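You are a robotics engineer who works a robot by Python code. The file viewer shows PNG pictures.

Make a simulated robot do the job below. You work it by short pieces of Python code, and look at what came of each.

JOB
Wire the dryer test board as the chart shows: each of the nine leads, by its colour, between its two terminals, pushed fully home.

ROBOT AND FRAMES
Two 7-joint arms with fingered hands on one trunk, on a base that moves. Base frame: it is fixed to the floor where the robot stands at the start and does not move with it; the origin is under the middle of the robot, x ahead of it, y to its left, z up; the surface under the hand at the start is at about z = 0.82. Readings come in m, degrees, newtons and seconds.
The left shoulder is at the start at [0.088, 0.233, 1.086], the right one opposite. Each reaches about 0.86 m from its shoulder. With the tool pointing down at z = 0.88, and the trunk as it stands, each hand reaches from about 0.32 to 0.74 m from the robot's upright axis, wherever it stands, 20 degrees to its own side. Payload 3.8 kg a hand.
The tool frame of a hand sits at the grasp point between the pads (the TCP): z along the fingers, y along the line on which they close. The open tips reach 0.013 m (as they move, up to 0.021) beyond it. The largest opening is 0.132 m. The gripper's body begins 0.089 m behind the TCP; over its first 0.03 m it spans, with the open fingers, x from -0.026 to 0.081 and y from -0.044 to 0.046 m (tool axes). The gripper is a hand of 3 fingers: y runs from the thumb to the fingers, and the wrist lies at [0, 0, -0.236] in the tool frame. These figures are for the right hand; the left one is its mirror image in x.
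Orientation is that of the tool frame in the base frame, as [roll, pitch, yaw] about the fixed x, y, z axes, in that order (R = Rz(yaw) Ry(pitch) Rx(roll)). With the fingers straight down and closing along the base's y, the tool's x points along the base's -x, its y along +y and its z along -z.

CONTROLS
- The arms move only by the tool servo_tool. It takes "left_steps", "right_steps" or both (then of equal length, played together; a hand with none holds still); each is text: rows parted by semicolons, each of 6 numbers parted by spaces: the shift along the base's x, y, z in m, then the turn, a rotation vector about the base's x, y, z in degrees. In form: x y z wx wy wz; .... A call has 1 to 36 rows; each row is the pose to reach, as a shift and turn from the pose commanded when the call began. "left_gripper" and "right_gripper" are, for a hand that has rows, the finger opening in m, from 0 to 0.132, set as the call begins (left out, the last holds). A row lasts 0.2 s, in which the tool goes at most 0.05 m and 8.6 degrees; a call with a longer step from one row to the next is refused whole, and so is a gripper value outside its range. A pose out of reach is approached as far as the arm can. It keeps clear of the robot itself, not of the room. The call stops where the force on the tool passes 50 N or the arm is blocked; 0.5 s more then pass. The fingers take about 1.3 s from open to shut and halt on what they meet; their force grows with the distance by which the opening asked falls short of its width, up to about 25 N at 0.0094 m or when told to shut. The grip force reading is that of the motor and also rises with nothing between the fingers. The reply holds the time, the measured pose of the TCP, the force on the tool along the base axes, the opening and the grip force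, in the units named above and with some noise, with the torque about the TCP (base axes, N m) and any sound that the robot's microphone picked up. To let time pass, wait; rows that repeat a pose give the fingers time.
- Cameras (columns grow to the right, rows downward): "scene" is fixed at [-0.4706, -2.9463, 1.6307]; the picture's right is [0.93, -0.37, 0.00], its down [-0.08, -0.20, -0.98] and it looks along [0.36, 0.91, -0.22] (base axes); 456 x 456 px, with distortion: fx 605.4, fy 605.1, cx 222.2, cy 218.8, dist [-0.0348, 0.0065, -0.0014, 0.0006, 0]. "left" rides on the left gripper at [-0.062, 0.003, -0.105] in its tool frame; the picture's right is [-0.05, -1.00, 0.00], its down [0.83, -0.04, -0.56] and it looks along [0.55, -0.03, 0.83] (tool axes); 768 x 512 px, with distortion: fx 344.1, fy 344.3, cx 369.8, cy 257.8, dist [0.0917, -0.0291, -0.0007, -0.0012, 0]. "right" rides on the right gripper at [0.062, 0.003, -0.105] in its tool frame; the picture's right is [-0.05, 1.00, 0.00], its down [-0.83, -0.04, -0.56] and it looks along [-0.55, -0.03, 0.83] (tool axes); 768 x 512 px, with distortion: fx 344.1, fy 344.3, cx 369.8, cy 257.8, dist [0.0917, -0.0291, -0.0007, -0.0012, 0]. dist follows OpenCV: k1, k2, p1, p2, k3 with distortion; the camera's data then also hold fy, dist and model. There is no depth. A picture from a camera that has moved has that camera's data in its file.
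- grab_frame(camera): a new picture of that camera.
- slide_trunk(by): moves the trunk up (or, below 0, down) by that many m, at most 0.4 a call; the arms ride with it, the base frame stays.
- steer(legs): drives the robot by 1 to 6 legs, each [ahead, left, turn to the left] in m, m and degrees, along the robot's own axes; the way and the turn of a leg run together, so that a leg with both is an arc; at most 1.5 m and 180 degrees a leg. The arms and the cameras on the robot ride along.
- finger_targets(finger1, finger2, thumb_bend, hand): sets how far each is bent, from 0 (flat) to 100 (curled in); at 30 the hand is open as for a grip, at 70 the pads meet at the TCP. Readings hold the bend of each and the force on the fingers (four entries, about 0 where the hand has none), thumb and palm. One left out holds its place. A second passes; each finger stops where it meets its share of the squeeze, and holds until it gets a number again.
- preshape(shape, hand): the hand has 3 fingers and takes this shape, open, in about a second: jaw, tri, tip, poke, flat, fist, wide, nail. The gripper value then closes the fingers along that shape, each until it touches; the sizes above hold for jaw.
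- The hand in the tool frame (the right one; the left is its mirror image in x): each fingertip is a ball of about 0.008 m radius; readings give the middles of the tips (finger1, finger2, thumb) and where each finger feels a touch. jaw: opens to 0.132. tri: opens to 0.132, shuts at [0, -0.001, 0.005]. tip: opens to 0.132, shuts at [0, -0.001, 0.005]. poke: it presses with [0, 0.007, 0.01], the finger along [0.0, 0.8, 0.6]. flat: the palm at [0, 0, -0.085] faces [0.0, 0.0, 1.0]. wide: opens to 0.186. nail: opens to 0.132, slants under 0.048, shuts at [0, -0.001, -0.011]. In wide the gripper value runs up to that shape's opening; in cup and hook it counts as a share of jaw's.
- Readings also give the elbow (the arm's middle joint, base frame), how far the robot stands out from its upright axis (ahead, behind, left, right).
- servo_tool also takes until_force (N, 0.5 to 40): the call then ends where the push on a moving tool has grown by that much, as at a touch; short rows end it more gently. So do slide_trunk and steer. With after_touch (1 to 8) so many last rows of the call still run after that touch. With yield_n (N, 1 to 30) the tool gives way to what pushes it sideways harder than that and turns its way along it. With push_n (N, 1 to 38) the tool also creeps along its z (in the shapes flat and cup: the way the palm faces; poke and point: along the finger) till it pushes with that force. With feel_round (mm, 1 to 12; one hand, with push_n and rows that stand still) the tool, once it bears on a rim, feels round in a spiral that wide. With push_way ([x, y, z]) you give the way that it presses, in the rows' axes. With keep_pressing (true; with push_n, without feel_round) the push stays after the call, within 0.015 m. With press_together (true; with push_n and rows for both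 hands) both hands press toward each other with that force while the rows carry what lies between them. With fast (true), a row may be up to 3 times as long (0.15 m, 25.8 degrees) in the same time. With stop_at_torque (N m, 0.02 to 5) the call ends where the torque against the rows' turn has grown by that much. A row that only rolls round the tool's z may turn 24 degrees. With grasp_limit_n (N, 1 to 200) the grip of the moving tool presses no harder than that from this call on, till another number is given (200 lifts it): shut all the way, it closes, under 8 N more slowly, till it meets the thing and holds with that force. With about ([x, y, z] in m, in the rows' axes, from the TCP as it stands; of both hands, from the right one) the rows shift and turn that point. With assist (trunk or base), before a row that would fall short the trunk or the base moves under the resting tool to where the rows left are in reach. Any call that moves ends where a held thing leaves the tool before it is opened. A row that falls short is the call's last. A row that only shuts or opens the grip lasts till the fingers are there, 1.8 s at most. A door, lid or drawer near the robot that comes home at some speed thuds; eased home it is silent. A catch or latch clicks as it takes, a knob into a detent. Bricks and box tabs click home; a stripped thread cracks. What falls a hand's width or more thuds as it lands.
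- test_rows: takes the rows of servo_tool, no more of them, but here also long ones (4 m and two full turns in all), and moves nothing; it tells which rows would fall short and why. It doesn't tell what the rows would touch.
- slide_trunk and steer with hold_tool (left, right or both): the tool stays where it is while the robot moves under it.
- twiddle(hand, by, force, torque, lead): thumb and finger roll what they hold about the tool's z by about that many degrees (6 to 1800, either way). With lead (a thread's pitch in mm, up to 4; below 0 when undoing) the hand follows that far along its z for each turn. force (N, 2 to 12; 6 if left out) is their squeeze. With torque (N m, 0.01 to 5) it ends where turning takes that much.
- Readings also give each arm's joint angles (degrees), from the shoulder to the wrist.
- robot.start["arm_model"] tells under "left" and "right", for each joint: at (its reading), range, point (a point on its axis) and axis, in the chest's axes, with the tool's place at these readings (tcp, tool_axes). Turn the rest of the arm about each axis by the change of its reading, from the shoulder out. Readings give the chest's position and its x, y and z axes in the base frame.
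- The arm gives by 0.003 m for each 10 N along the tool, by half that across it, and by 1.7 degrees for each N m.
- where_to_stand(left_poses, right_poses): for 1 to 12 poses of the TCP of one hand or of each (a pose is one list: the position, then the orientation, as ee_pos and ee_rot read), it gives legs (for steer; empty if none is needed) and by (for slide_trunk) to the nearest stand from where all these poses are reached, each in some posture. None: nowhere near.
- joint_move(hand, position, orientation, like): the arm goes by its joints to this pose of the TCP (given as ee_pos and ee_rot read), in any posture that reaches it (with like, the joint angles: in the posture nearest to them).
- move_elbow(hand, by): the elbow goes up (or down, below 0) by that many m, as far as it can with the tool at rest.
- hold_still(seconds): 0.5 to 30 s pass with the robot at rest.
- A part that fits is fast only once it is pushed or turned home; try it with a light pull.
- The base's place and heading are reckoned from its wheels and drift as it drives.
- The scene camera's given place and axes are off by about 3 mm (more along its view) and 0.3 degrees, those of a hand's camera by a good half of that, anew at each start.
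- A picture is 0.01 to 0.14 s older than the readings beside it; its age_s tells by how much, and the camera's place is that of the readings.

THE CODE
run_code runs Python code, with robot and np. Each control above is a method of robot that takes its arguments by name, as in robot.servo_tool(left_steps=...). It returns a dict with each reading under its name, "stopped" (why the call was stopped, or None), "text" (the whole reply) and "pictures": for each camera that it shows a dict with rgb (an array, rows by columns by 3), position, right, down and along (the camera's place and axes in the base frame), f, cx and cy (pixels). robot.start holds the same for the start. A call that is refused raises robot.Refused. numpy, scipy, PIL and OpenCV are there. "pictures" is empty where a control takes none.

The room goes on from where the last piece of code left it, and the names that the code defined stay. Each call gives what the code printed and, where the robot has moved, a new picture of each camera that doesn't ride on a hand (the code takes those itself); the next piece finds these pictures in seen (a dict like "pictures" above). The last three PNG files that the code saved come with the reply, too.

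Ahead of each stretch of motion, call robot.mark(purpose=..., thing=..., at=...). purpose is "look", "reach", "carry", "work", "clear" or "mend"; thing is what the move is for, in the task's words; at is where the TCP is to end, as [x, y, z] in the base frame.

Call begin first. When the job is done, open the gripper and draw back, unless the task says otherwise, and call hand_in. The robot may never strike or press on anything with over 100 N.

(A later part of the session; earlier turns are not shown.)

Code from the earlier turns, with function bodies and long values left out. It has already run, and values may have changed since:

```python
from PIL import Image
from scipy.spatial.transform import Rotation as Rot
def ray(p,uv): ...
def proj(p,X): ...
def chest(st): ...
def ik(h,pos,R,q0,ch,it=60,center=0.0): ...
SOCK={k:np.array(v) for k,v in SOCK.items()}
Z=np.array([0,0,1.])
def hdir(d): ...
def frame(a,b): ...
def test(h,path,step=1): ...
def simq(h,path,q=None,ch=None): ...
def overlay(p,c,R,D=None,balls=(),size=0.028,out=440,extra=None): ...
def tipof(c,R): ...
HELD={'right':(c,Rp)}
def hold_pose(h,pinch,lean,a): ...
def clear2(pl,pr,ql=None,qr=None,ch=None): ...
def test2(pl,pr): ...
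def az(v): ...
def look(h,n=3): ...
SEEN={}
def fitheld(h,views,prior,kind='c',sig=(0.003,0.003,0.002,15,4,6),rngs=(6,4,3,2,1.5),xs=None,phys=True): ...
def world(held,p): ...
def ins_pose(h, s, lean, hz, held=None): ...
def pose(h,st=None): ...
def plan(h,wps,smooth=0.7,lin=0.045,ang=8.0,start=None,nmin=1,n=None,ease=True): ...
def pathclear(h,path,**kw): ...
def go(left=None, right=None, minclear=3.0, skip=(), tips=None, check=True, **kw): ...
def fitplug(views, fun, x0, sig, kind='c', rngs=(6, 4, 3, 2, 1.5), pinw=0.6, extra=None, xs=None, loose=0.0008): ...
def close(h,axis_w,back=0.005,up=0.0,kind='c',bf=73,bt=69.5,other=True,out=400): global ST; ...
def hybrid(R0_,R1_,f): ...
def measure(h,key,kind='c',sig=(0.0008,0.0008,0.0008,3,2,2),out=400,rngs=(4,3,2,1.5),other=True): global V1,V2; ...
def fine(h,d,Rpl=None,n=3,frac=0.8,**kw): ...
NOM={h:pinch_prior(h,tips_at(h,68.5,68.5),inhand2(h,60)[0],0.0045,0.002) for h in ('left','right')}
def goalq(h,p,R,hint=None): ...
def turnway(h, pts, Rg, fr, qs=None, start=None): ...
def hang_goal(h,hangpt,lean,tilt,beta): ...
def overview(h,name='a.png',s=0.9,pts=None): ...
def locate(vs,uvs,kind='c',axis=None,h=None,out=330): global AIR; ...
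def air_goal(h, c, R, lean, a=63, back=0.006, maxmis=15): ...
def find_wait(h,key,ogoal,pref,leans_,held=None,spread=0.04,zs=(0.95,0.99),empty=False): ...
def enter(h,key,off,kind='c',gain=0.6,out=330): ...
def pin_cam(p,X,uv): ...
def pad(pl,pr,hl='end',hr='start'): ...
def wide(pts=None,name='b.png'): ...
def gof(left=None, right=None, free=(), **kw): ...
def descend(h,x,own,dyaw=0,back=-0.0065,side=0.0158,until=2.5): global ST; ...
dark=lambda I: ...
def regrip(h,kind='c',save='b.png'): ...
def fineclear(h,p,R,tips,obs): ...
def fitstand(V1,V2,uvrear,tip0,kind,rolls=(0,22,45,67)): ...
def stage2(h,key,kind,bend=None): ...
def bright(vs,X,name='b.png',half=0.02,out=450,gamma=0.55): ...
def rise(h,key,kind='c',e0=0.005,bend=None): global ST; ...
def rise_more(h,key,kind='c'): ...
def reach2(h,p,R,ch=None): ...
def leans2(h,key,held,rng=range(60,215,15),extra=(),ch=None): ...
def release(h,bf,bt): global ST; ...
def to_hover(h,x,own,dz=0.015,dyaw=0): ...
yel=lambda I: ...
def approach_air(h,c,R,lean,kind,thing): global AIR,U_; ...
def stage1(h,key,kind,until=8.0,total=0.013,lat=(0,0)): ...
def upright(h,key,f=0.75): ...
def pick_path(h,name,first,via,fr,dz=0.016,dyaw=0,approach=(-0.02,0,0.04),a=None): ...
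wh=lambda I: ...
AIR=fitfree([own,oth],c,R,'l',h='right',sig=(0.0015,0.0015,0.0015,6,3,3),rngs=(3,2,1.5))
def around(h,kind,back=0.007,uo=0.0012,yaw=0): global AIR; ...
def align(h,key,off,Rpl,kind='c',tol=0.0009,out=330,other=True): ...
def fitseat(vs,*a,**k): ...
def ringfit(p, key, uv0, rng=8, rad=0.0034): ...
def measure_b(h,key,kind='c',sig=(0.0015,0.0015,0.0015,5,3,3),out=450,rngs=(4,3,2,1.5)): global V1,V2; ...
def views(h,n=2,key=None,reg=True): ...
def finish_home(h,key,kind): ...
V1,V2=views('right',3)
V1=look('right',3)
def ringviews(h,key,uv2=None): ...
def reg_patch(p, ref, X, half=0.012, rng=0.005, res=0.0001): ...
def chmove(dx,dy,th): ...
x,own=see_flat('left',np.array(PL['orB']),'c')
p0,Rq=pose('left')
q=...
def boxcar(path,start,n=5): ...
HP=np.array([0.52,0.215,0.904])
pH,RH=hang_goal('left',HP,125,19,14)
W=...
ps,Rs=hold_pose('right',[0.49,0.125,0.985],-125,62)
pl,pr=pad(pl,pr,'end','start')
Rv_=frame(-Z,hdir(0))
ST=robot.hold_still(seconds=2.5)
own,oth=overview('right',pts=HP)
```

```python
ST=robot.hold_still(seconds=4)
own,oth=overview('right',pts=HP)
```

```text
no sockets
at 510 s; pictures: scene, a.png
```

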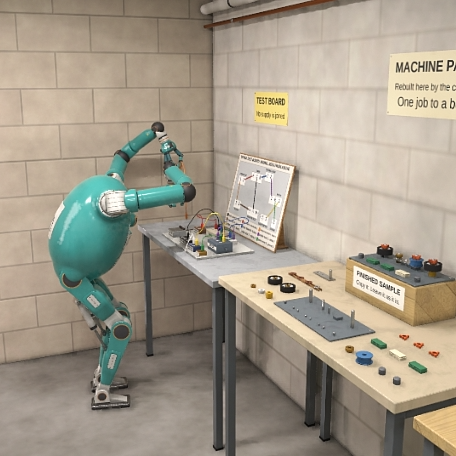

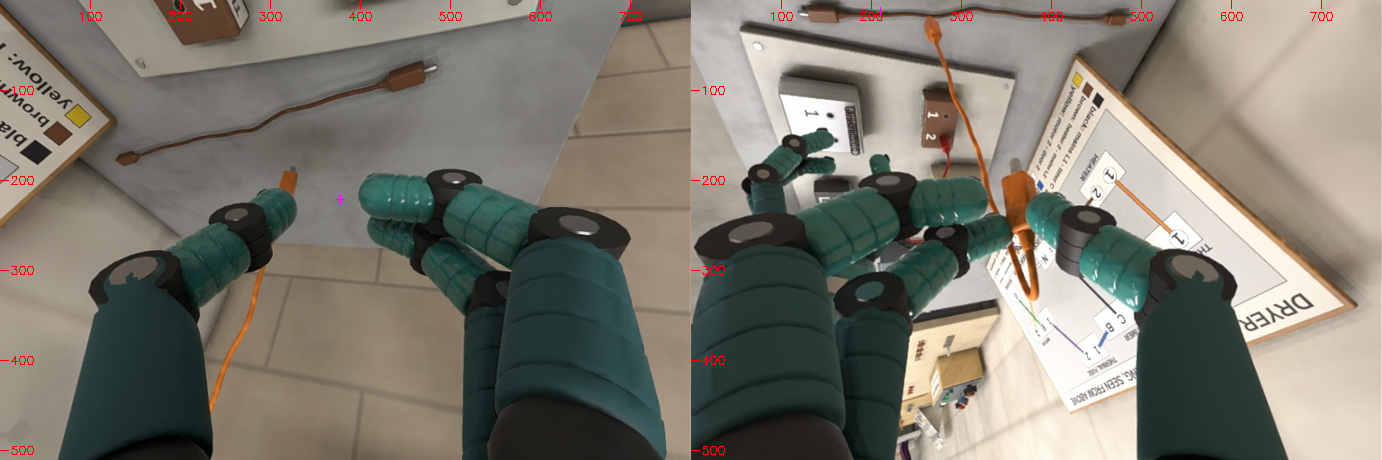

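```python
c,R=locate([own,oth],[(320,204),(269,33)],'c')
for l in (-95,-110,-125,-140):
    g_=air_goal('right',c,R,l);print(l,az(g_[2]),ik('right',g_[0],g_[1],ST['right_joint angles'],chest(ST),30,0.1)[1:3])
```

```text
tri [0.5669 0.2082 0.8947] [-0.7  0.  -0.6 -0.4]
plug [0.5664 0.2086 0.8974] axis [ 0.033  0.013 -0.999] faces [(74, 0.41), (74, 0.45), (51, 0.71)]
-95 -95.00309220302213 (np.float64(1.4032686349071817e-06), np.float64(23.208367700087763))
-110 -109.99952393368132 (np.float64(4.0331069921842526e-07), np.float64(31.819144884594074))
-125 -121.06778737177173 (np.float64(1.9479915240927027e-07), np.float64(33.09398507095676))
-140 -121.06778737177173 (np.float64(1.9479915240927027e-07), np.float64(33.09398507095676))
at 510 s; pictures: a.png
```

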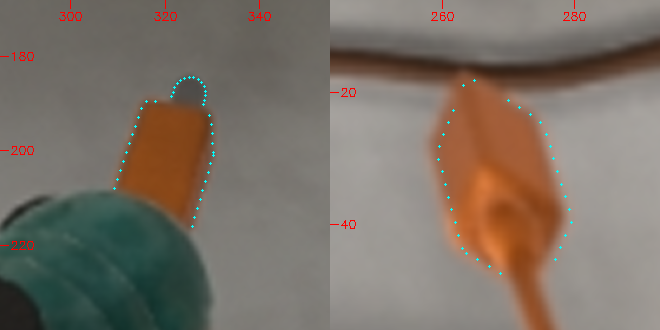

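```python
own,oth=approach_air('right',c,R,-106,'c','orange lead')
```

```text
-106.00001118470148 {'q': array([ 115.,    8.,  -64.,   60.,   90.,  -70., -131.]), 'err': np.float64(0.0), 'margin': 31, 'endm': 31, 'dq': 11, 'elbow': array([ 0.41, -0.17,  1.08])} 0.12 [(65.3, 'table', 'f2nail'), (67.7, 'coil', 'f1')]
t 511.4 right [0.5574 0.1723 0.9137] err [-0.7  1.3 -0.4] 0.4 deg F [-0.1, -0.6, 0.4] ff 0.0 0.0 q [ 113   14  -61   70   88  -73 -128]
no sockets
free plug [0.5646 0.2086 0.8964] moved [-1.8  0.  -1. ] [ 1.8 -0.9  0.2] rms 0.41
pinch - plug centre (along, n, u) mm [-18.3  -0.5  33.2]
at 511 s; pictures: scene, a.png
```

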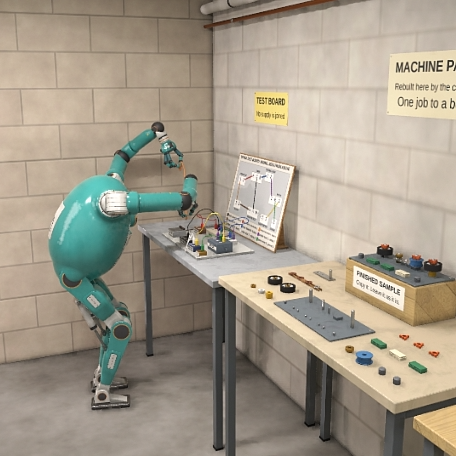

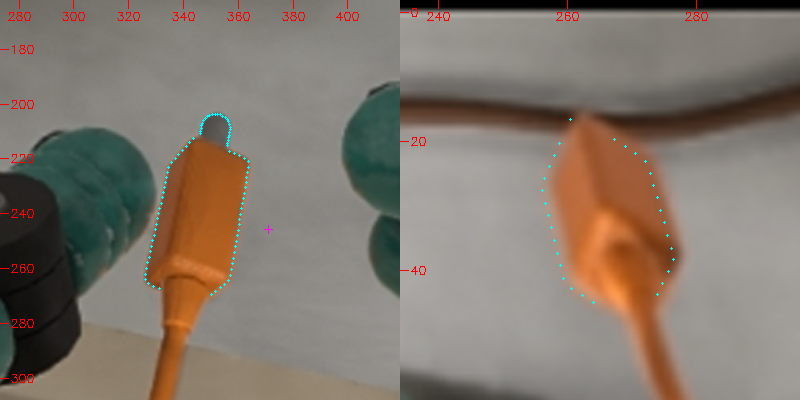

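```python
own,oth=around('right','c',back=0.008,uo=0.002)
```

```text
[ 0.0081  0.0292 -0.0092]
t 512.7 right [0.5662 0.2009 0.9049] err [-0.1  0.7 -0.1] 0.1 deg F [0.4, 0.9, 0.5] ff 0.0 0.0 q [ 114    8  -61   61   87  -72 -131]
no sockets
watching camera shifted [ 1.  -0.   0.2] score 0.37 63
free plug [0.5652 0.209  0.8984] moved [0.6 0.4 2. ] [ 0.5  0.4 -0.1] rms 0.40
pinch - plug centre (along, n, u) mm [-8.5 -0.4  2.3]
at 513 s; pictures: scene, a.png
```

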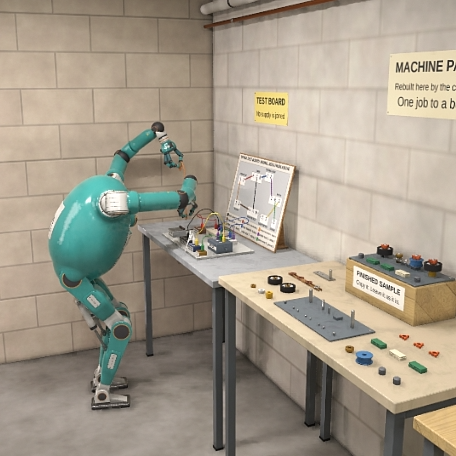

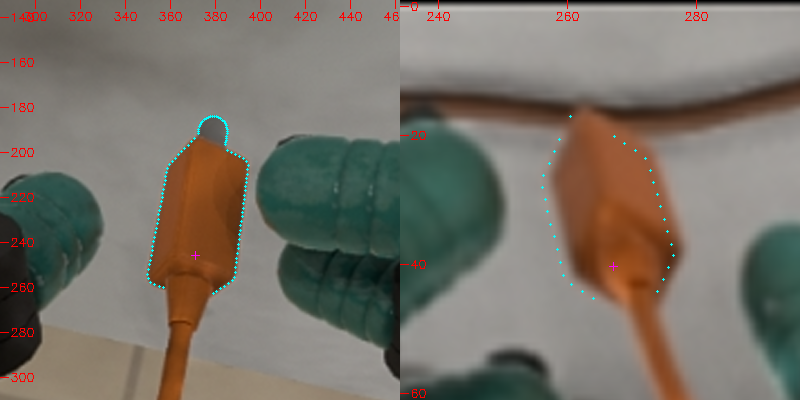

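```python
close('right',AIR[1][:,0],back=0.008,up=0.001,kind='c',other=False)
regrip('left','c')
leans2('right','H1',HELD['right'],range(90,215,15));leans2('left','S1',HELD['left'],range(45,150,15))
leans2('left','H1',HELD['left'],range(75,215,15));leans2('right','S1',HELD['right'],range(90,215,15))
```

```text
right tips mm [[11.6, 16.0, -10.0], [-12.1, 7.8, 3.6], [-0.2, -12.7, 5.4]] bend [70.0, 71.0, 69.0] ff [0.1, 11.7, 0.0, 0.0, 11.7, 0.1] gap 0.0199 F [0.4, -0.1, -0.8]
no sockets
right held: d [-1.2  0.6  0.7] [6.2 0.1 2.1] rms 0.43 balls [[-7.2, -12.1, 1.6], [-6.4, 11.5, -1.0]] axis [-0.078  0.042 -0.996]
finger clearance ([10.5, 11.5, 10.7], 91)
left held: d [ 0.5 -0.3 -1. ] [ 0.3 -3.6 -2.3] rms 0.35 balls [[-10.1, 11.9, 5.6], [-7.7, -11.5, 4.6]] axis [ 0.066  0.265 -0.962]
finger clearance ([9.5, 14.4, 12.0], 68)
r H1 |  | -90:39/0coil -105:33/0coil -120:29/0coil -135:27/0coil -150:27/0coil -165:30/1coil -180:31/3coil -195:28/2coil -210:25/-1coil
l S1 |  | 45:24/15 60:34/18 75:46/21 90:43/23 105:33/18 120:24/14 135:18/10
l H1 |  | 75:21/1coil 90:13/1coil 105:5/1coil 120:--/1coil 135:--/2coil 150:--/3coil 165:--/6coil 180:--/6coil 195:--/3coil 210:--/2coil
r S1 |  | -90:12/-8S2 -105:34/-1S2 -120:50/6S2 -135:49/4S2 -150:46/1S2 -165:41/0S2 -180:36/0S2 -195:31/0S2 -210:27/3S2
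at 514 s; pictures: scene, a.png, b.png
```

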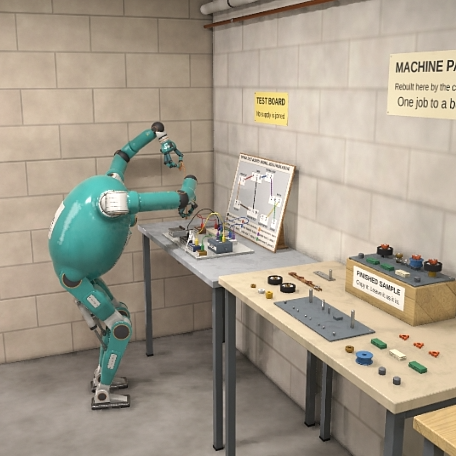

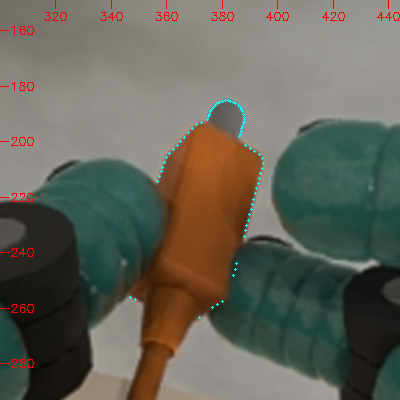

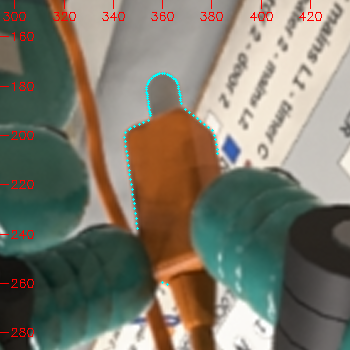

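```python
ph,Rh=ins_pose('right',SOCK['H1'],-180,0.007)
pw,Rw=find_wait('left','H1',(ph,Rh),(0.57,0.17),[60,75,45,90],zs=(0.95,0.98),spread=0.03)
p0,Rq=pose('right')
pr=plan('right',turnway('right',[p0+[-0.02,-0.012,0.02],[0.495,0.135,0.945],ph+[0,0.008,0.028],ph],Rh,[0.15,0.6,1,1]),smooth=0.6)
p1,R1_=pose('left')
pl=plan('left',turnway('left',[p1+[0.012,-0.01,-0.05],pw+[0.003,0.02,0.05],pw],Rw,[0.2,0.8,1]),smooth=0.6)
n=max(len(pl),len(pr));print(len(pl),len(pr))
pl,pr=pad(pl,pr,'end','end')
print(simq('left',pl),simq('right',pr),clear2(pl,pr),pathclear('right',pr),pathclear('left',pl));print([round(np.linalg.norm(a[0]-b[0]),2) for a,b in zip(pl,pr)]);print(test2(pl,pr))
```

```text
wait [0.57 0.17 0.98] 60 sees True [331. 162.] margin 25 clear 0.136 apart 0.18
11 12
{'q': array([111.,  84., -74.,  84., -41.,  92., -10.]), 'err': np.float64(0.0), 'margin': 21, 'endm': 23, 'dq': 9, 'elbow': array([0.39, 0.45, 1.16])} {'q': array([130.,  21., -83., 109.,  75., -86., -15.]), 'err': np.float64(0.0), 'margin': 27, 'endm': 29, 'dq': 14, 'elbow': array([ 0.41, -0.21,  1.17])} [0.109 0.097 0.086 0.081 0.082 0.089 0.099 0.109 0.121 0.129 0.134 0.136] (13.7, 'coil', 'thnail', 11) (152.0, 'plugS2', 'thnail', 10)
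[np.float64(0.26), np.float64(0.22), np.float64(0.21), np.float64(0.19), np.float64(0.18), np.float64(0.18), np.float64(0.18), np.float64(0.17), np.float64(0.17), np.float64(0.17), np.float64(0.18), np.float64(0.19)]
every row is in reach
at 514 s; pictures: scene
```

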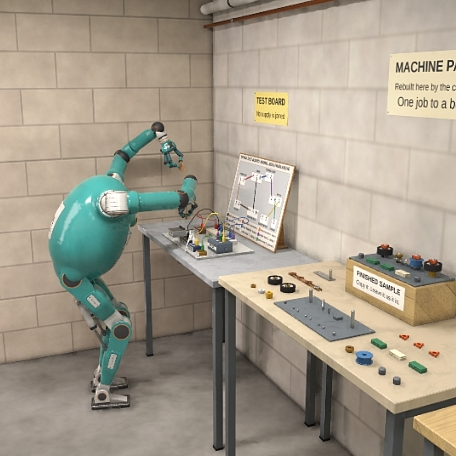

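```python
robot.mark(purpose='carry',thing='orange lead',at=[float(v) for v in ph])
go(pl,pr)
off,Rpl=measure('right','H1','c',sig=(0.0015,0.0015,0.002,5,4,4),rngs=(6,4,3,2,1.5))
wide(np.array([SOCK['H1'],SOCK['H2'],SOCK['S1']]))
```

```text
t 516.6 left [0.5761 0.1809 1.0114] err [1.4 0.5 0.1] 0.4 deg F [-0.3, -0.7, -0.5] ff 8.3 8.2 q [115  85 -80  84 -39  91 -11]
t 516.6 right [0.4617 0.0756 0.9028] err [ 0.4  0.3 -1.7] 0.1 deg F [0.7, -0.4, 0.3] ff 12.9 12.9 q [120  18 -74 109  68 -97 -18]
right held: d [ 0.2 -0.7 -0.1] [ 1.2 -0.2  1.3] rms 0.48 balls [[-7.7, -11.2, 2.0], [-7.5, 12.2, -0.2]] axis [-0.003 -0.024 -1.   ]
tip - socket mm [-0.36  2.55  6.41] tilt 1.4 sees socket [True, True] shift [ 0.  -0.1 -0.2]
at 517 s; pictures: scene, a.png, b.png
```

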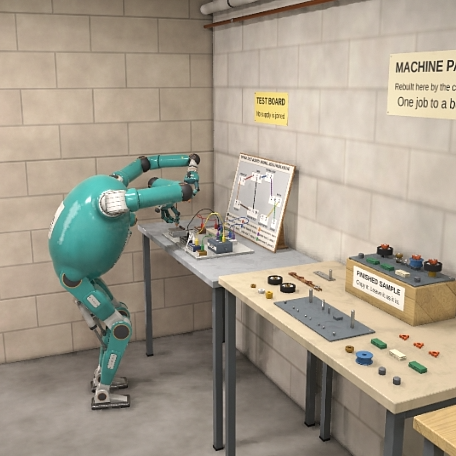

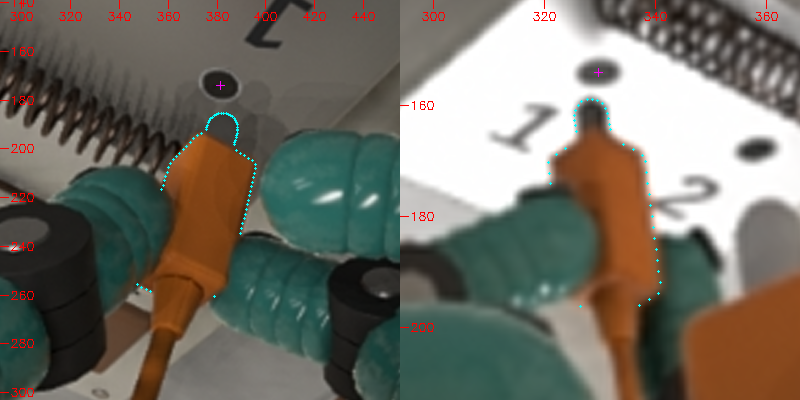

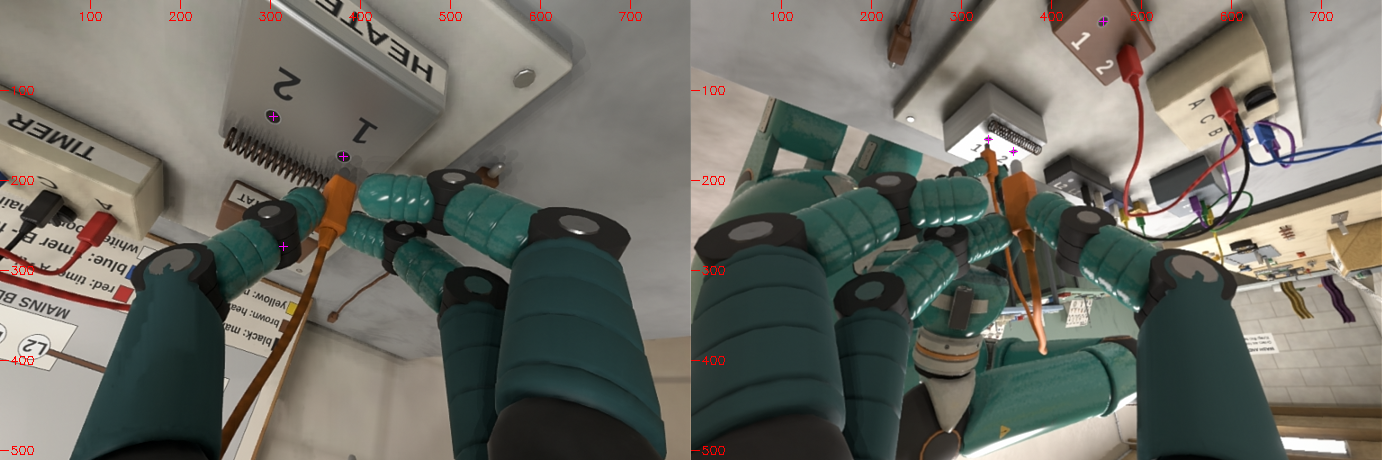

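```python
robot.mark(purpose='work',thing='orange lead',at=[float(v) for v in ph-0.0165*Z])
off,Rpl=align('right','H1',off,Rpl,'c',tol=0.0012)
```

```text
right held: d [ 0. -0. -0.] [-0.5 -0.4  0.1] rms 0.53 balls [[-7.7, -11.1, 2.0], [-7.4, 12.3, 0.0]] axis [-0.011 -0.025 -1.   ]
tip - socket mm [ 0.13 -0.08  2.32] tilt 1.6 sees socket [True, True] shift [ 0.  -0.1 -0.1]
at 518 s; pictures: scene, a.png
```

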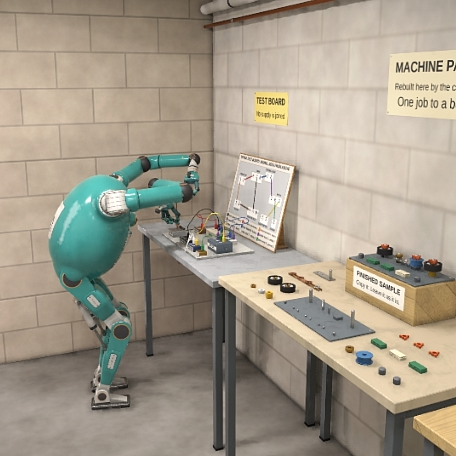

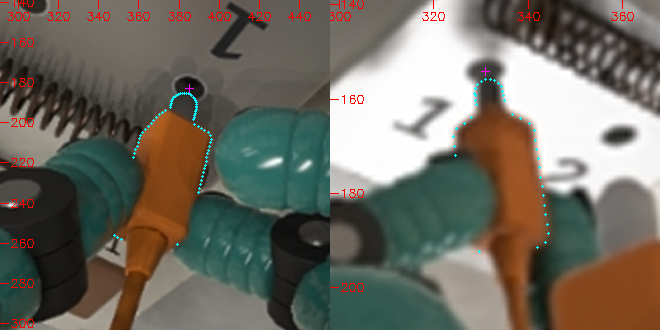

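```python
F=enter('right','H1',off,'c');print(F)
```

```text
t 518.9 right [0.4616 0.0743 0.8954] err [0.  1.4 1.3] 0.2 deg F [-0.4, -1.2, 3.2] ff 12.8 13.2 q [119  19 -75 109  66 -97 -18]
[-0.4 -1.2  3.2]
at 519 s; pictures: scene, b.png
```

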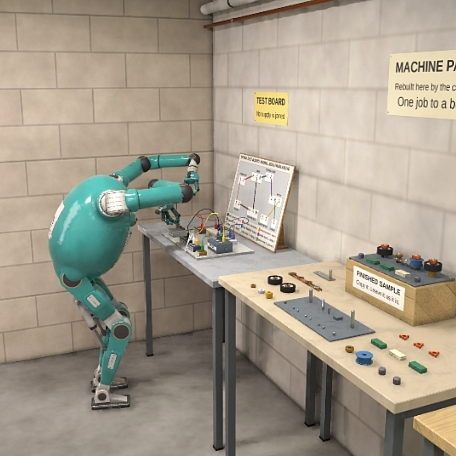

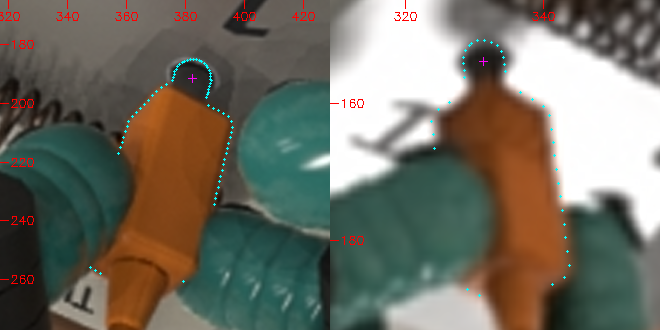

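```python
e,c,R=stage1('right','H1','c',7.5,total=0.010)
```

```text
t 520.4 pressed 3.9 mm F [1.1, 0.9, 3.0] ff [0.1, 15.9, 0.0, 0.0, 15.7, 0.0] []
['H2'] ['H2', 'L2', 'S1'] kin depth [ 0.8  0.1 -5.7] True
H1 pin showing 5.1 mm axis [-0.038 -0.083 -0.996] roll 178 xy [-0.4  0. ] rms 0.63
at 521 s; pictures: scene, a.png
```

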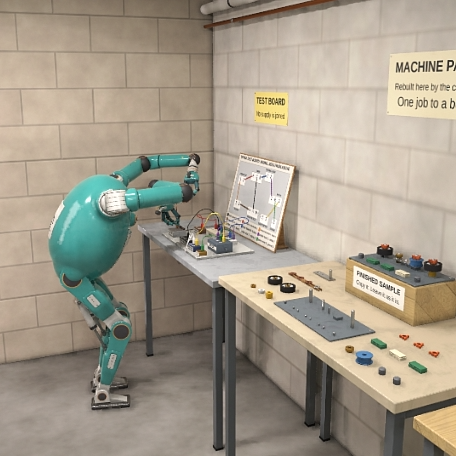

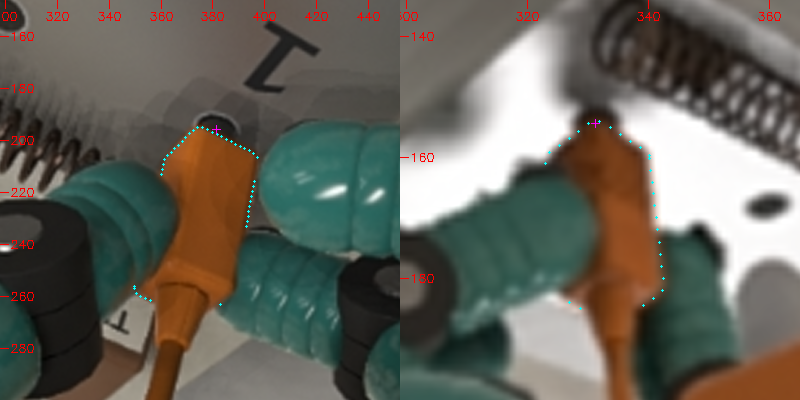

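```python
upright('right','H1',0.6)
out=stage2('right','H1','c')
```

```text
after opening ff [0.0, 0.0, 0.0, 0.0, 0.2, 0.1] [70.0, 65.0, 62.0]
rise by [ 1.1 -0.7 21.9] skew 1.4 -> 1.4
H1 pin showing 4.8 mm axis [-0.016 -0.063 -0.998] roll -178 xy [0.2 0. ] rms 0.67
tips over the shoulder by [-1.2 -2.3 13.7]
at 523 s; pictures: scene, a.png
```

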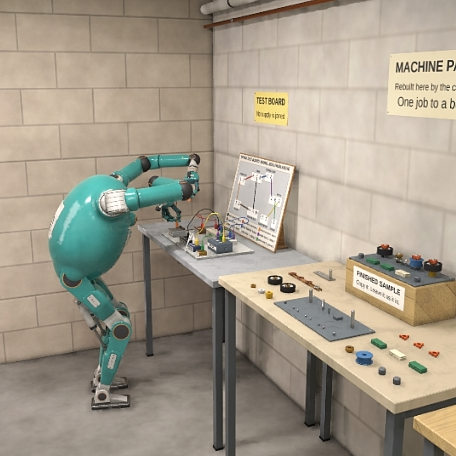

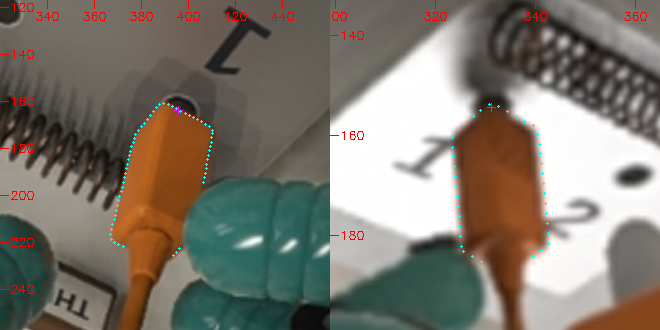

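```python
r=finish_home('right','H1','c')
```

```text
t 525.9 pressed 9.9 mm F [-1.7, 0.2, 8.7] ff [0.0, 8.3, 0.0, 0.1, 4.3, 0.0] ['heard: snap']
right tips mm [[11.6, 16.0, -10.0], [-12.5, 5.0, 3.6], [0.4, -9.0, 4.2]] bend [70.0, 71.0, 70.0] ff [0.0, 8.3, 0.0, 0.1, 4.3, 0.0] gap 0.0158 F [-1.7, 0.2, 8.7]
stopped in row 9 (right hand): the force on the tool changed by as much as was asked; the commanded pose now lies on the row's line, as far along as the tool got
H1 pin showing 0.6 mm axis [-0.066 -0.007 -0.998] roll 180 xy [ 0.9 -0.3] rms 0.62
at 526 s; pictures: scene, a.png
```

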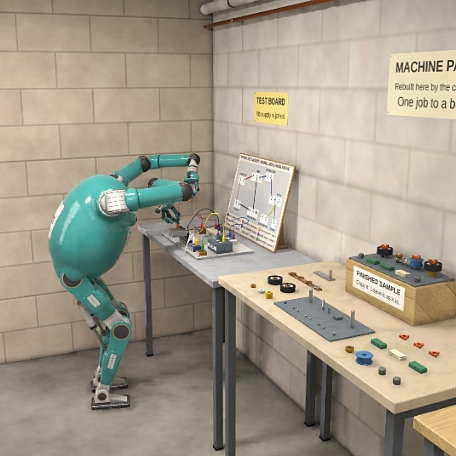

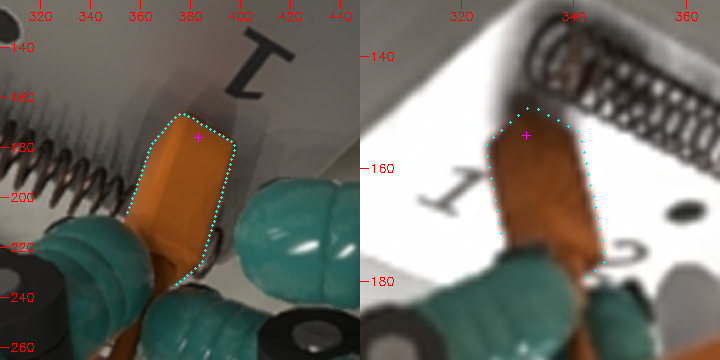

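```python
ph,Rh=ins_pose('left',SOCK['S1'],82,0.007)
pw,Rw=find_wait('right','S1',(ph,Rh),(0.475,0.015),[-160,-150,-170,-140],held=NOM['right'],zs=(0.94,0.96),spread=0.02)
p0,Rq=pose('right');u=hdir(-180)
pr=plan('right',[(p0+0.028*u+0.018*Z,Rq),(p0+0.035*u+[0,-0.03,0.05],hybrid(Rq,Rw,0.4)),(pw,Rw)],smooth=0.6)
p1,R1_=pose('left')
pl=plan('left',[((p1+ph)/2+[0,0,0.012],hybrid(R1_,Rh,0.6)),(ph+[0,0.003,0.02],Rh),(ph,Rh)],smooth=0.6,lin=0.03)
print(len(pl),len(pr));pl=[pose('left')]*1+pl
pl,pr=pad(pl,pr,'end','end')
print(simq('left',pl),simq('right',pr),clear2(pl,pr),pathclear('right',pr[1:]),pathclear('left',pl));print(test2(pl,pr))
```

```text
wait [0.475 0.035 0.96 ] -140 sees True [302. 172.] margin 23 clear 0.120 apart 0.17
8 7
{'q': array([103.,  80., -80.,  95., -50.,  59.,  10.]), 'err': np.float64(0.0), 'margin': 24, 'endm': 49, 'dq': 7, 'elbow': array([0.4 , 0.44, 1.13])} {'q': array([124.,  44., -69., 121.,  81., -75., -55.]), 'err': np.float64(0.0), 'margin': 20, 'endm': 23, 'dq': 11, 'elbow': array([ 0.38, -0.35,  1.18])} [0.152 0.155 0.145 0.131 0.125 0.118 0.118 0.119 0.12 ] (33.2, 'plugH1', 'f2nail', 0) (24.0, 'plugS2', 'f2nail', 8)
every row is in reach
at 526 s; pictures: scene
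```

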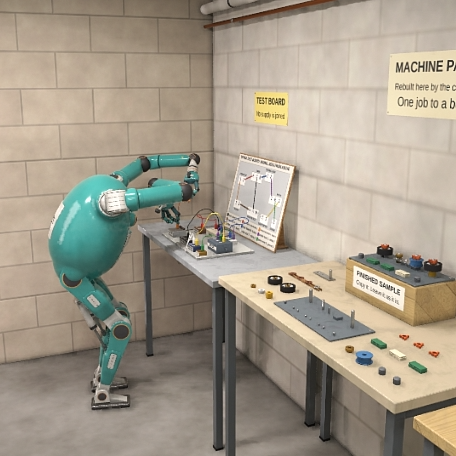

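```python
robot.mark(purpose='clear',thing='orange lead',at=[float(v) for v in pw])
release('right',62,61)
p0,Rq=pose('right');pw=pw+[-0.002,-0.006,0.004]
pr=plan('right',[(p0+0.028*u+0.016*Z,Rq),(p0+0.032*u+[0,-0.032,0.05],hybrid(Rq,Rw,0.4)),(pw,Rw)],smooth=0.6)
pl,pr=pad(pl,pr,'end','end')
robot.mark(purpose='carry',thing='orange lead',at=[float(v) for v in ph])
gof(pl,pr,free=('right',))
off,Rpl=measure('left','S1','c',sig=(0.0015,0.0015,0.002,5,4,4),rngs=(6,4,3,2,1.5))
wide(np.array([SOCK['H1'],SOCK['H2'],SOCK['S1']]))
```

```text
right tips mm [[11.6, 16.0, -10.0], [-12.5, 20.6, 5.9], [-0.2, -24.6, 4.5]] bend [70.0, 62.0, 60.0] ff [0.0, 0.0, 0.1, 0.0, 0.1, 0.0] gap 0.0293 F [0.4, 0.5, -0.2]
t 530.2 left [0.6055 0.1025 0.8967] err [1.6 1.3 1.1] 0.5 deg F [-0.3, -0.2, 0.0] ff 8.3 8.4 q [107  80 -86  94 -47  58   8]
t 530.2 right [0.4674 0.0232 0.9917] err [ 0.3  1.6 -0.6] 0.1 deg F [0.8, -0.8, 0.0] ff 0.1 0.1 q [116  41 -60 122  78 -84 -57]
left held: d [ 0.9  1.  -1.8] [-2.6  1.6  0.8] rms 0.51 balls [[-11.1, 10.8, 7.6], [-8.9, -12.6, 5.6]] axis [-0.01  -0.03  -0.999]
tip - socket mm [0.17 0.44 6.44] tilt 1.8 sees socket [True, True] shift [ 0.1 -0.4 -0.3]
at 530 s; pictures: scene, a.png, b.png
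```

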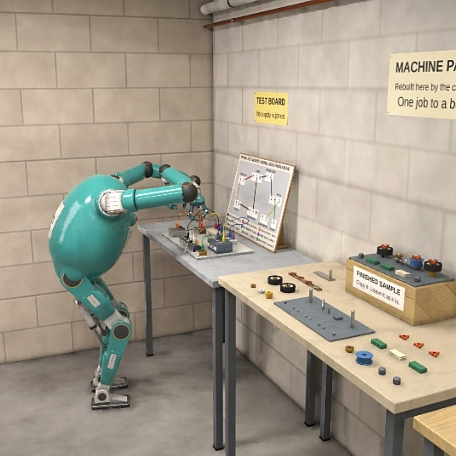

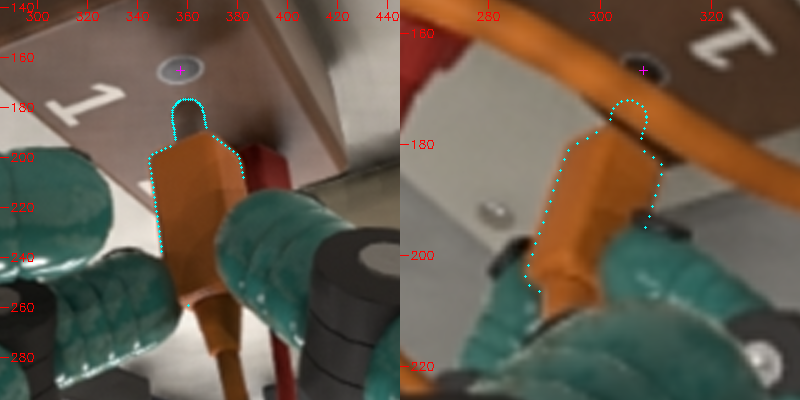

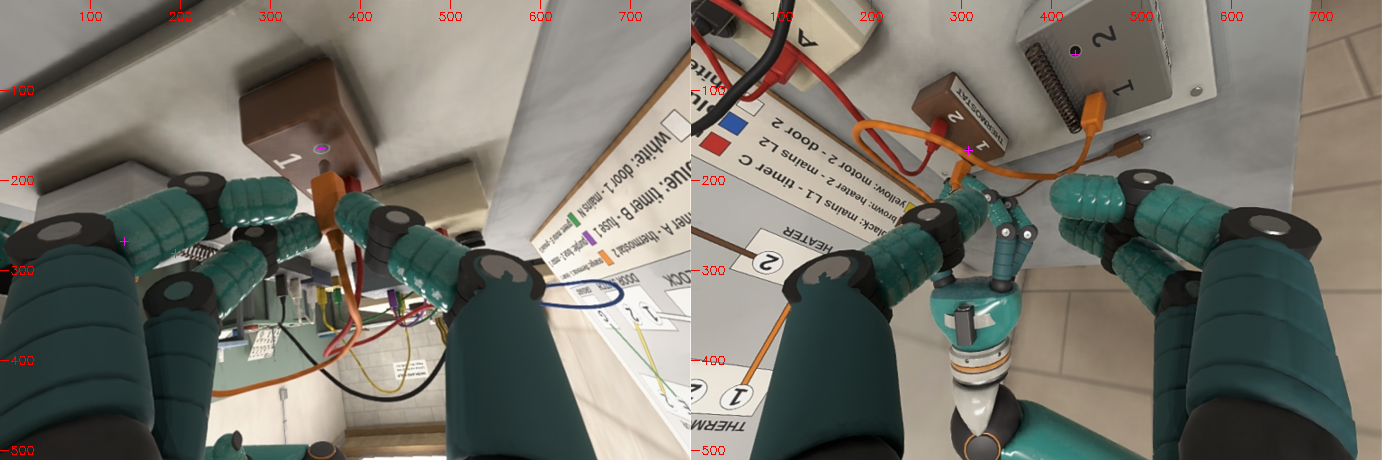

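```python
robot.mark(purpose='work',thing='orange lead',at=[float(v) for v in ph-0.0165*Z])
fine('left',-off*[0.8,0.8,1]+[0,0,0.0024],Rpl,n=3,quiet=True)
off,Rpl=measure('left','S1','c',sig=(0.0008,0.0008,0.0008,3,1.5,1.5),out=420)
```

```text
left held: d [-0.8 -0.7  1.1] [0.6 0.2 0.4] rms 0.50 balls [[-10.3, 11.6, 6.3], [-8.3, -11.8, 4.6]] axis [-0.007 -0.011 -1.   ]
tip - socket mm [1.33 0.09 3.88] tilt 0.7 sees socket [True, False] shift [ 0.3 -0.1  0.2]
at 531 s; pictures: scene, a.png
```

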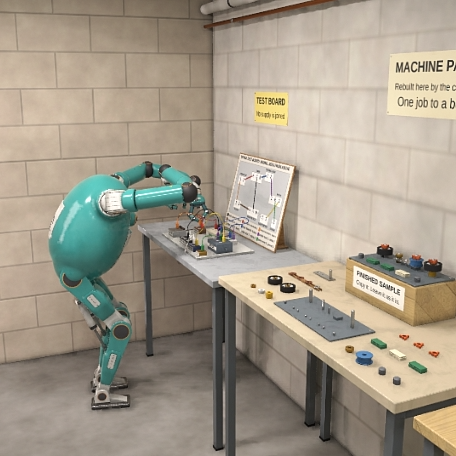

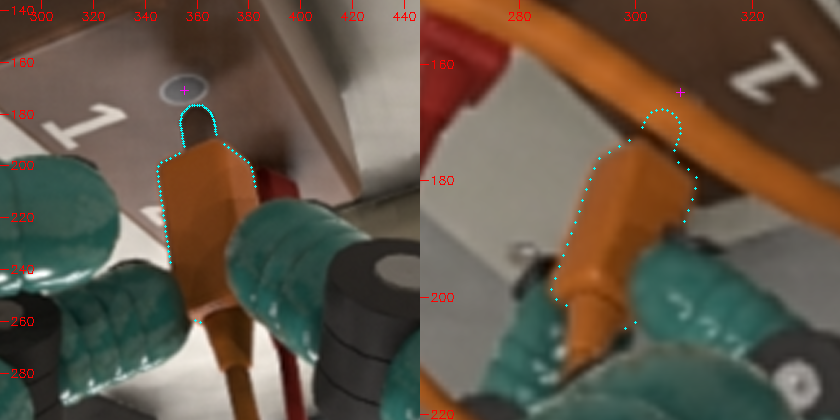

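```python
def s1views():
    a,b=views('left',3,'S1')
    q=pin_cam(b,SOCK['S1'],np.array([308.1,167.2]));m_=q['position']-b['position'];q['tool']=(b['tool'][0]+m_,b['tool'][1]);q['obs']={'S1':1}
    q['balls']=[(c_+m_,r_) for c_,r_ in b['balls']]
    mk=[]
    for t in np.linspace(0,1,25):
        uv=np.array([285+t*45,159.5+t*23.5]);mk.append((q['position']+ray(q,uv)*0.1,0.1*5.5/344))
    q['balls']=q['balls']+mk;print('moved cam',(m_*1e3).round(1));return a,q
def s1measure(sig=(0.0012,0.0012,0.0012,3,2,2)):
    global V1,V2
    V1,V2=s1views();hd,rms=fitheld('left',[V1,V2],HELD['left'],'c',sig,(4,3,2,1.5),phys=False);HELD['left']=hd
    c,R=world(hd,V1);off=tipof(c,R)-SOCK['S1'];print('off',(off*1e3).round(2),(fitplug.shift*1e3).round(1))
    Image.fromarray(np.hstack([overlay(p,c,R,None,p['balls'],size=0.032,out=420,extra=proj(p,SOCK['S1'])) for p in (V1,V2)])).save('a.png');return off,R
off,Rpl=s1measure()
print(ray(V1,proj(V1,SOCK['S1'])),ray(V2,proj(V2,SOCK['S1'])))
```

```text
cam shift [-0.2 -1.5 -1.4]
moved cam [-0.2 -1.5 -1.4]
left held: d [ 0.7  0.6 -1. ] [ 0.4 -0.1 -0.3] rms 0.51 balls [[-11.0, 11.0, 7.3], [-8.9, -12.4, 5.7]] axis [-0.002 -0.008 -1.   ]
off [ 1.05 -0.92  3.18] [ 0.2 -0.6 -0.2]
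[-0.2363 -0.7854 -0.5721] [ 0.6264  0.4772 -0.6164]
at 531 s; pictures: a.png
```

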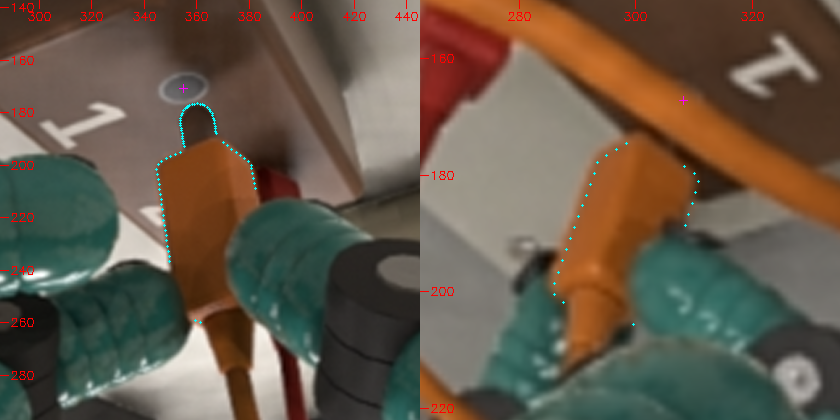

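```python
fine('left',np.array([-0.0011,0.0005,-0.0017]),Rpl,n=2,quiet=True)
off,Rpl=s1measure((0.0007,0.0007,0.0007,3,1.5,1.5))
```

```text
cam shift [ 0.3 -0.6 -0.2]
moved cam [ 0.3 -0.6 -0.2]
left held: d [ 0.5  0.4 -0.8] [-1.  -0.2 -0.2] rms 0.58 balls [[-11.5, 10.3, 8.2], [-9.3, -13.0, 6.2]] axis [ 0.002 -0.005 -1.   ]
off [-1.22 -0.21  0.87] [ 0.4 -0.8 -0.2]
at 532 s; pictures: scene, a.png
```

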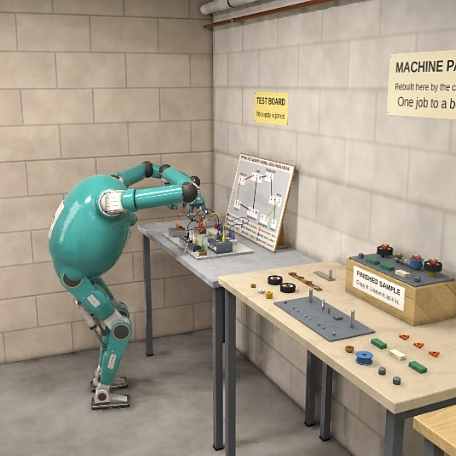

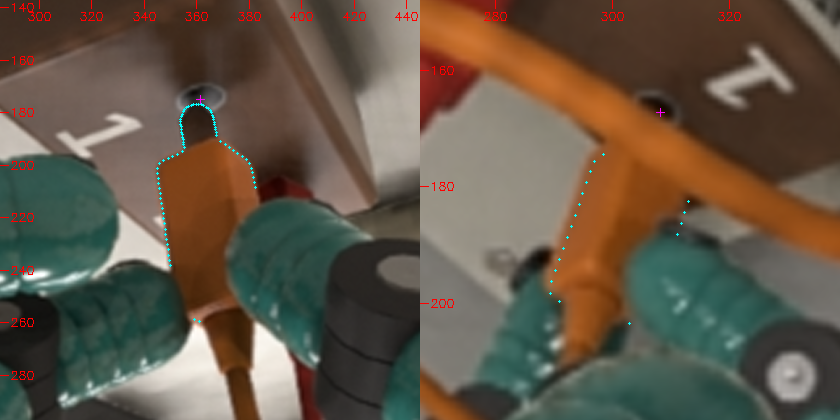

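```python
F=enter('left','S1',np.array([-0.0010,0.0,0.0013]),'c',gain=0.7);print(F)
```

```text
t 532.6 left [0.6044 0.1021 0.8862] err [1.3 1.5 1.1] 0.4 deg F [0.1, 0.9, 3.8] ff 9.0 9.3 q [107  79 -86  95 -49  57   9]
no sockets
[0.1 0.9 3.8]
at 533 s; pictures: scene, b.png
```

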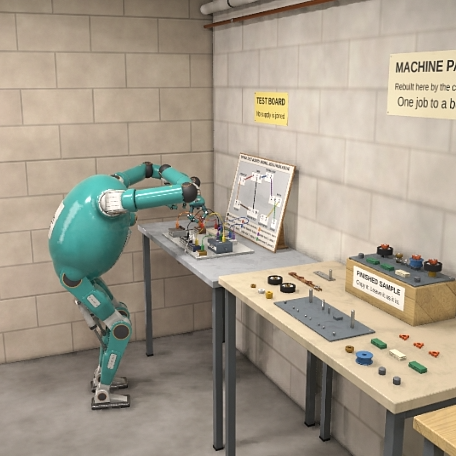

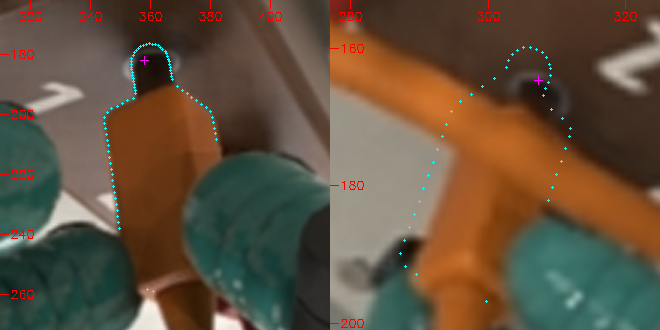

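```python
views_std=views
def shiftcam(p,m_):
    q=dict(p);q['position']=p['position']+m_;q['tool']=(p['tool'][0]+m_,p['tool'][1]);q['balls']=[(b+m_,r_) for b,r_ in p['balls']];return q
a,b=look('left',2),look('right',2)
MO={'left':pin_cam(a,SOCK['S1'],np.array([360.3,183.4]))['position']-a['position'],'right':pin_cam(b,SOCK['S1'],np.array([307.5,167.0]))['position']-b['position']}
def views(h,n=2,key=None,reg=True):
    o='left' if h=='right' else 'right';vs=[]
    for k in (h,o):
        q=shiftcam(look(k,n),MO[k]);q['obs']={'fixed':1};SEEN[k]=q['tool'];vs.append(q)
    return tuple(vs)
e,c,R=stage1('left','S1','c',7.5,total=0.012)
```

```text
cam shift [-0.7  0.6 -0.6]
cam shift [-0.2 -0.  -0.3]
t 534.4 pressed 4.5 mm F [0.9, -0.8, -3.9] ff [0.0, 6.6, 0.0, 0.0, 6.9, 0.1] []
['fixed'] ['fixed'] kin depth [ -0.6  -1.4 -11.5] True
S1 pin showing 5.6 mm axis [ 0.036 -0.001 -0.999] roll 101 xy [0.7 0.7] rms 0.56
at 534 s; pictures: scene, a.png
```

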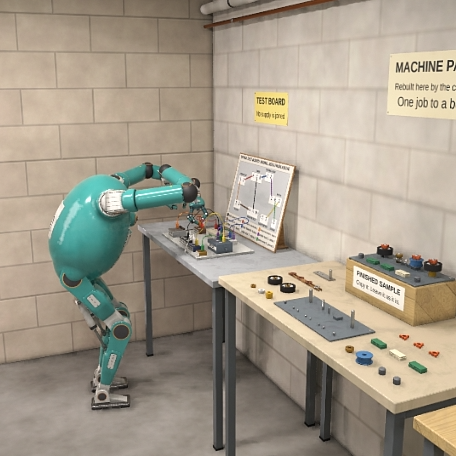

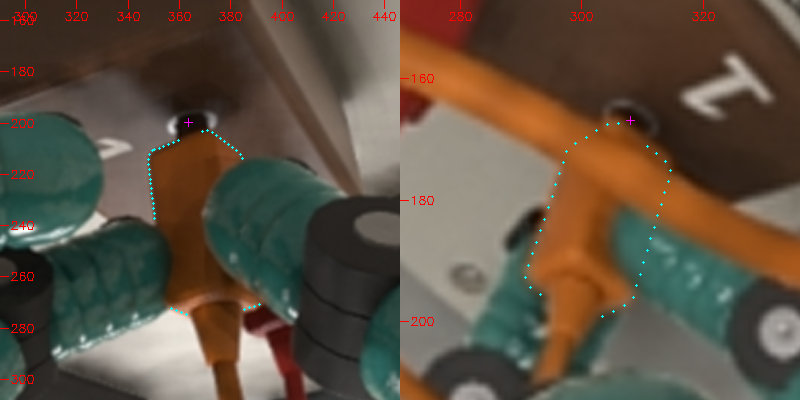

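```python
def views(h,n=2,key=None,reg=True):
    o='left' if h=='right' else 'right';vs=[]
    for k in (h,o):
        q=shiftcam(look(k,n),MO[k]);q['obs']={'fixed':1};SEEN[k]=q['tool'];vs.append(q)
    B=vs[0]['balls']+vs[1]['balls']
    for q in vs:q['balls']=B
    return tuple(vs)
out=stage2('left','S1','c')
```

```text
after opening ff [0.1, 0.0, 0.0, 0.0, 0.0, 0.0] [69.0, 66.0, 62.0]
rise by [ 1.4 -4.5 18.6] skew 12.3 -> 3.0
S1 pin showing 6.5 mm axis [ 0.028  0.031 -0.999] roll 102 xy [-0.3  1.3] rms 0.53
tips over the shoulder by [-0.5  0.9 10.1]
at 536 s; pictures: scene, a.png
```

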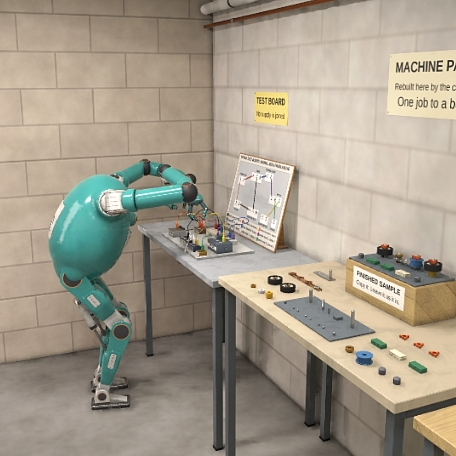

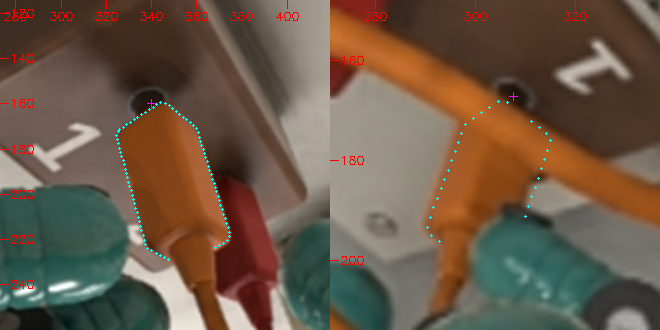

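```python
r=finish_home('left','S1','c')
```

```text
t 540.5 pressed 9.4 mm F [-1.6, 1.7, 7.7] ff [0.0, 10.0, 0.1, 0.0, 2.6, 0.0] ['heard: snap']
left tips mm [[-12.8, 18.4, -10.7], [11.7, 5.1, 2.8], [0.1, -9.0, 4.5]] bend [69.0, 72.0, 70.0] ff [0.0, 10.0, 0.1, 0.0, 2.6, 0.0] gap 0.0179 F [-1.6, 1.7, 7.7]
stopped in row 10 (left hand): the force on the tool changed by as much as was asked; the commanded pose now lies on the row's line, as far along as the tool got
S1 pin showing 1.7 mm axis [ 0.004  0.012 -1.   ] roll 107 xy [-0.5  0.9] rms 0.47
at 541 s; pictures: scene, a.png
```

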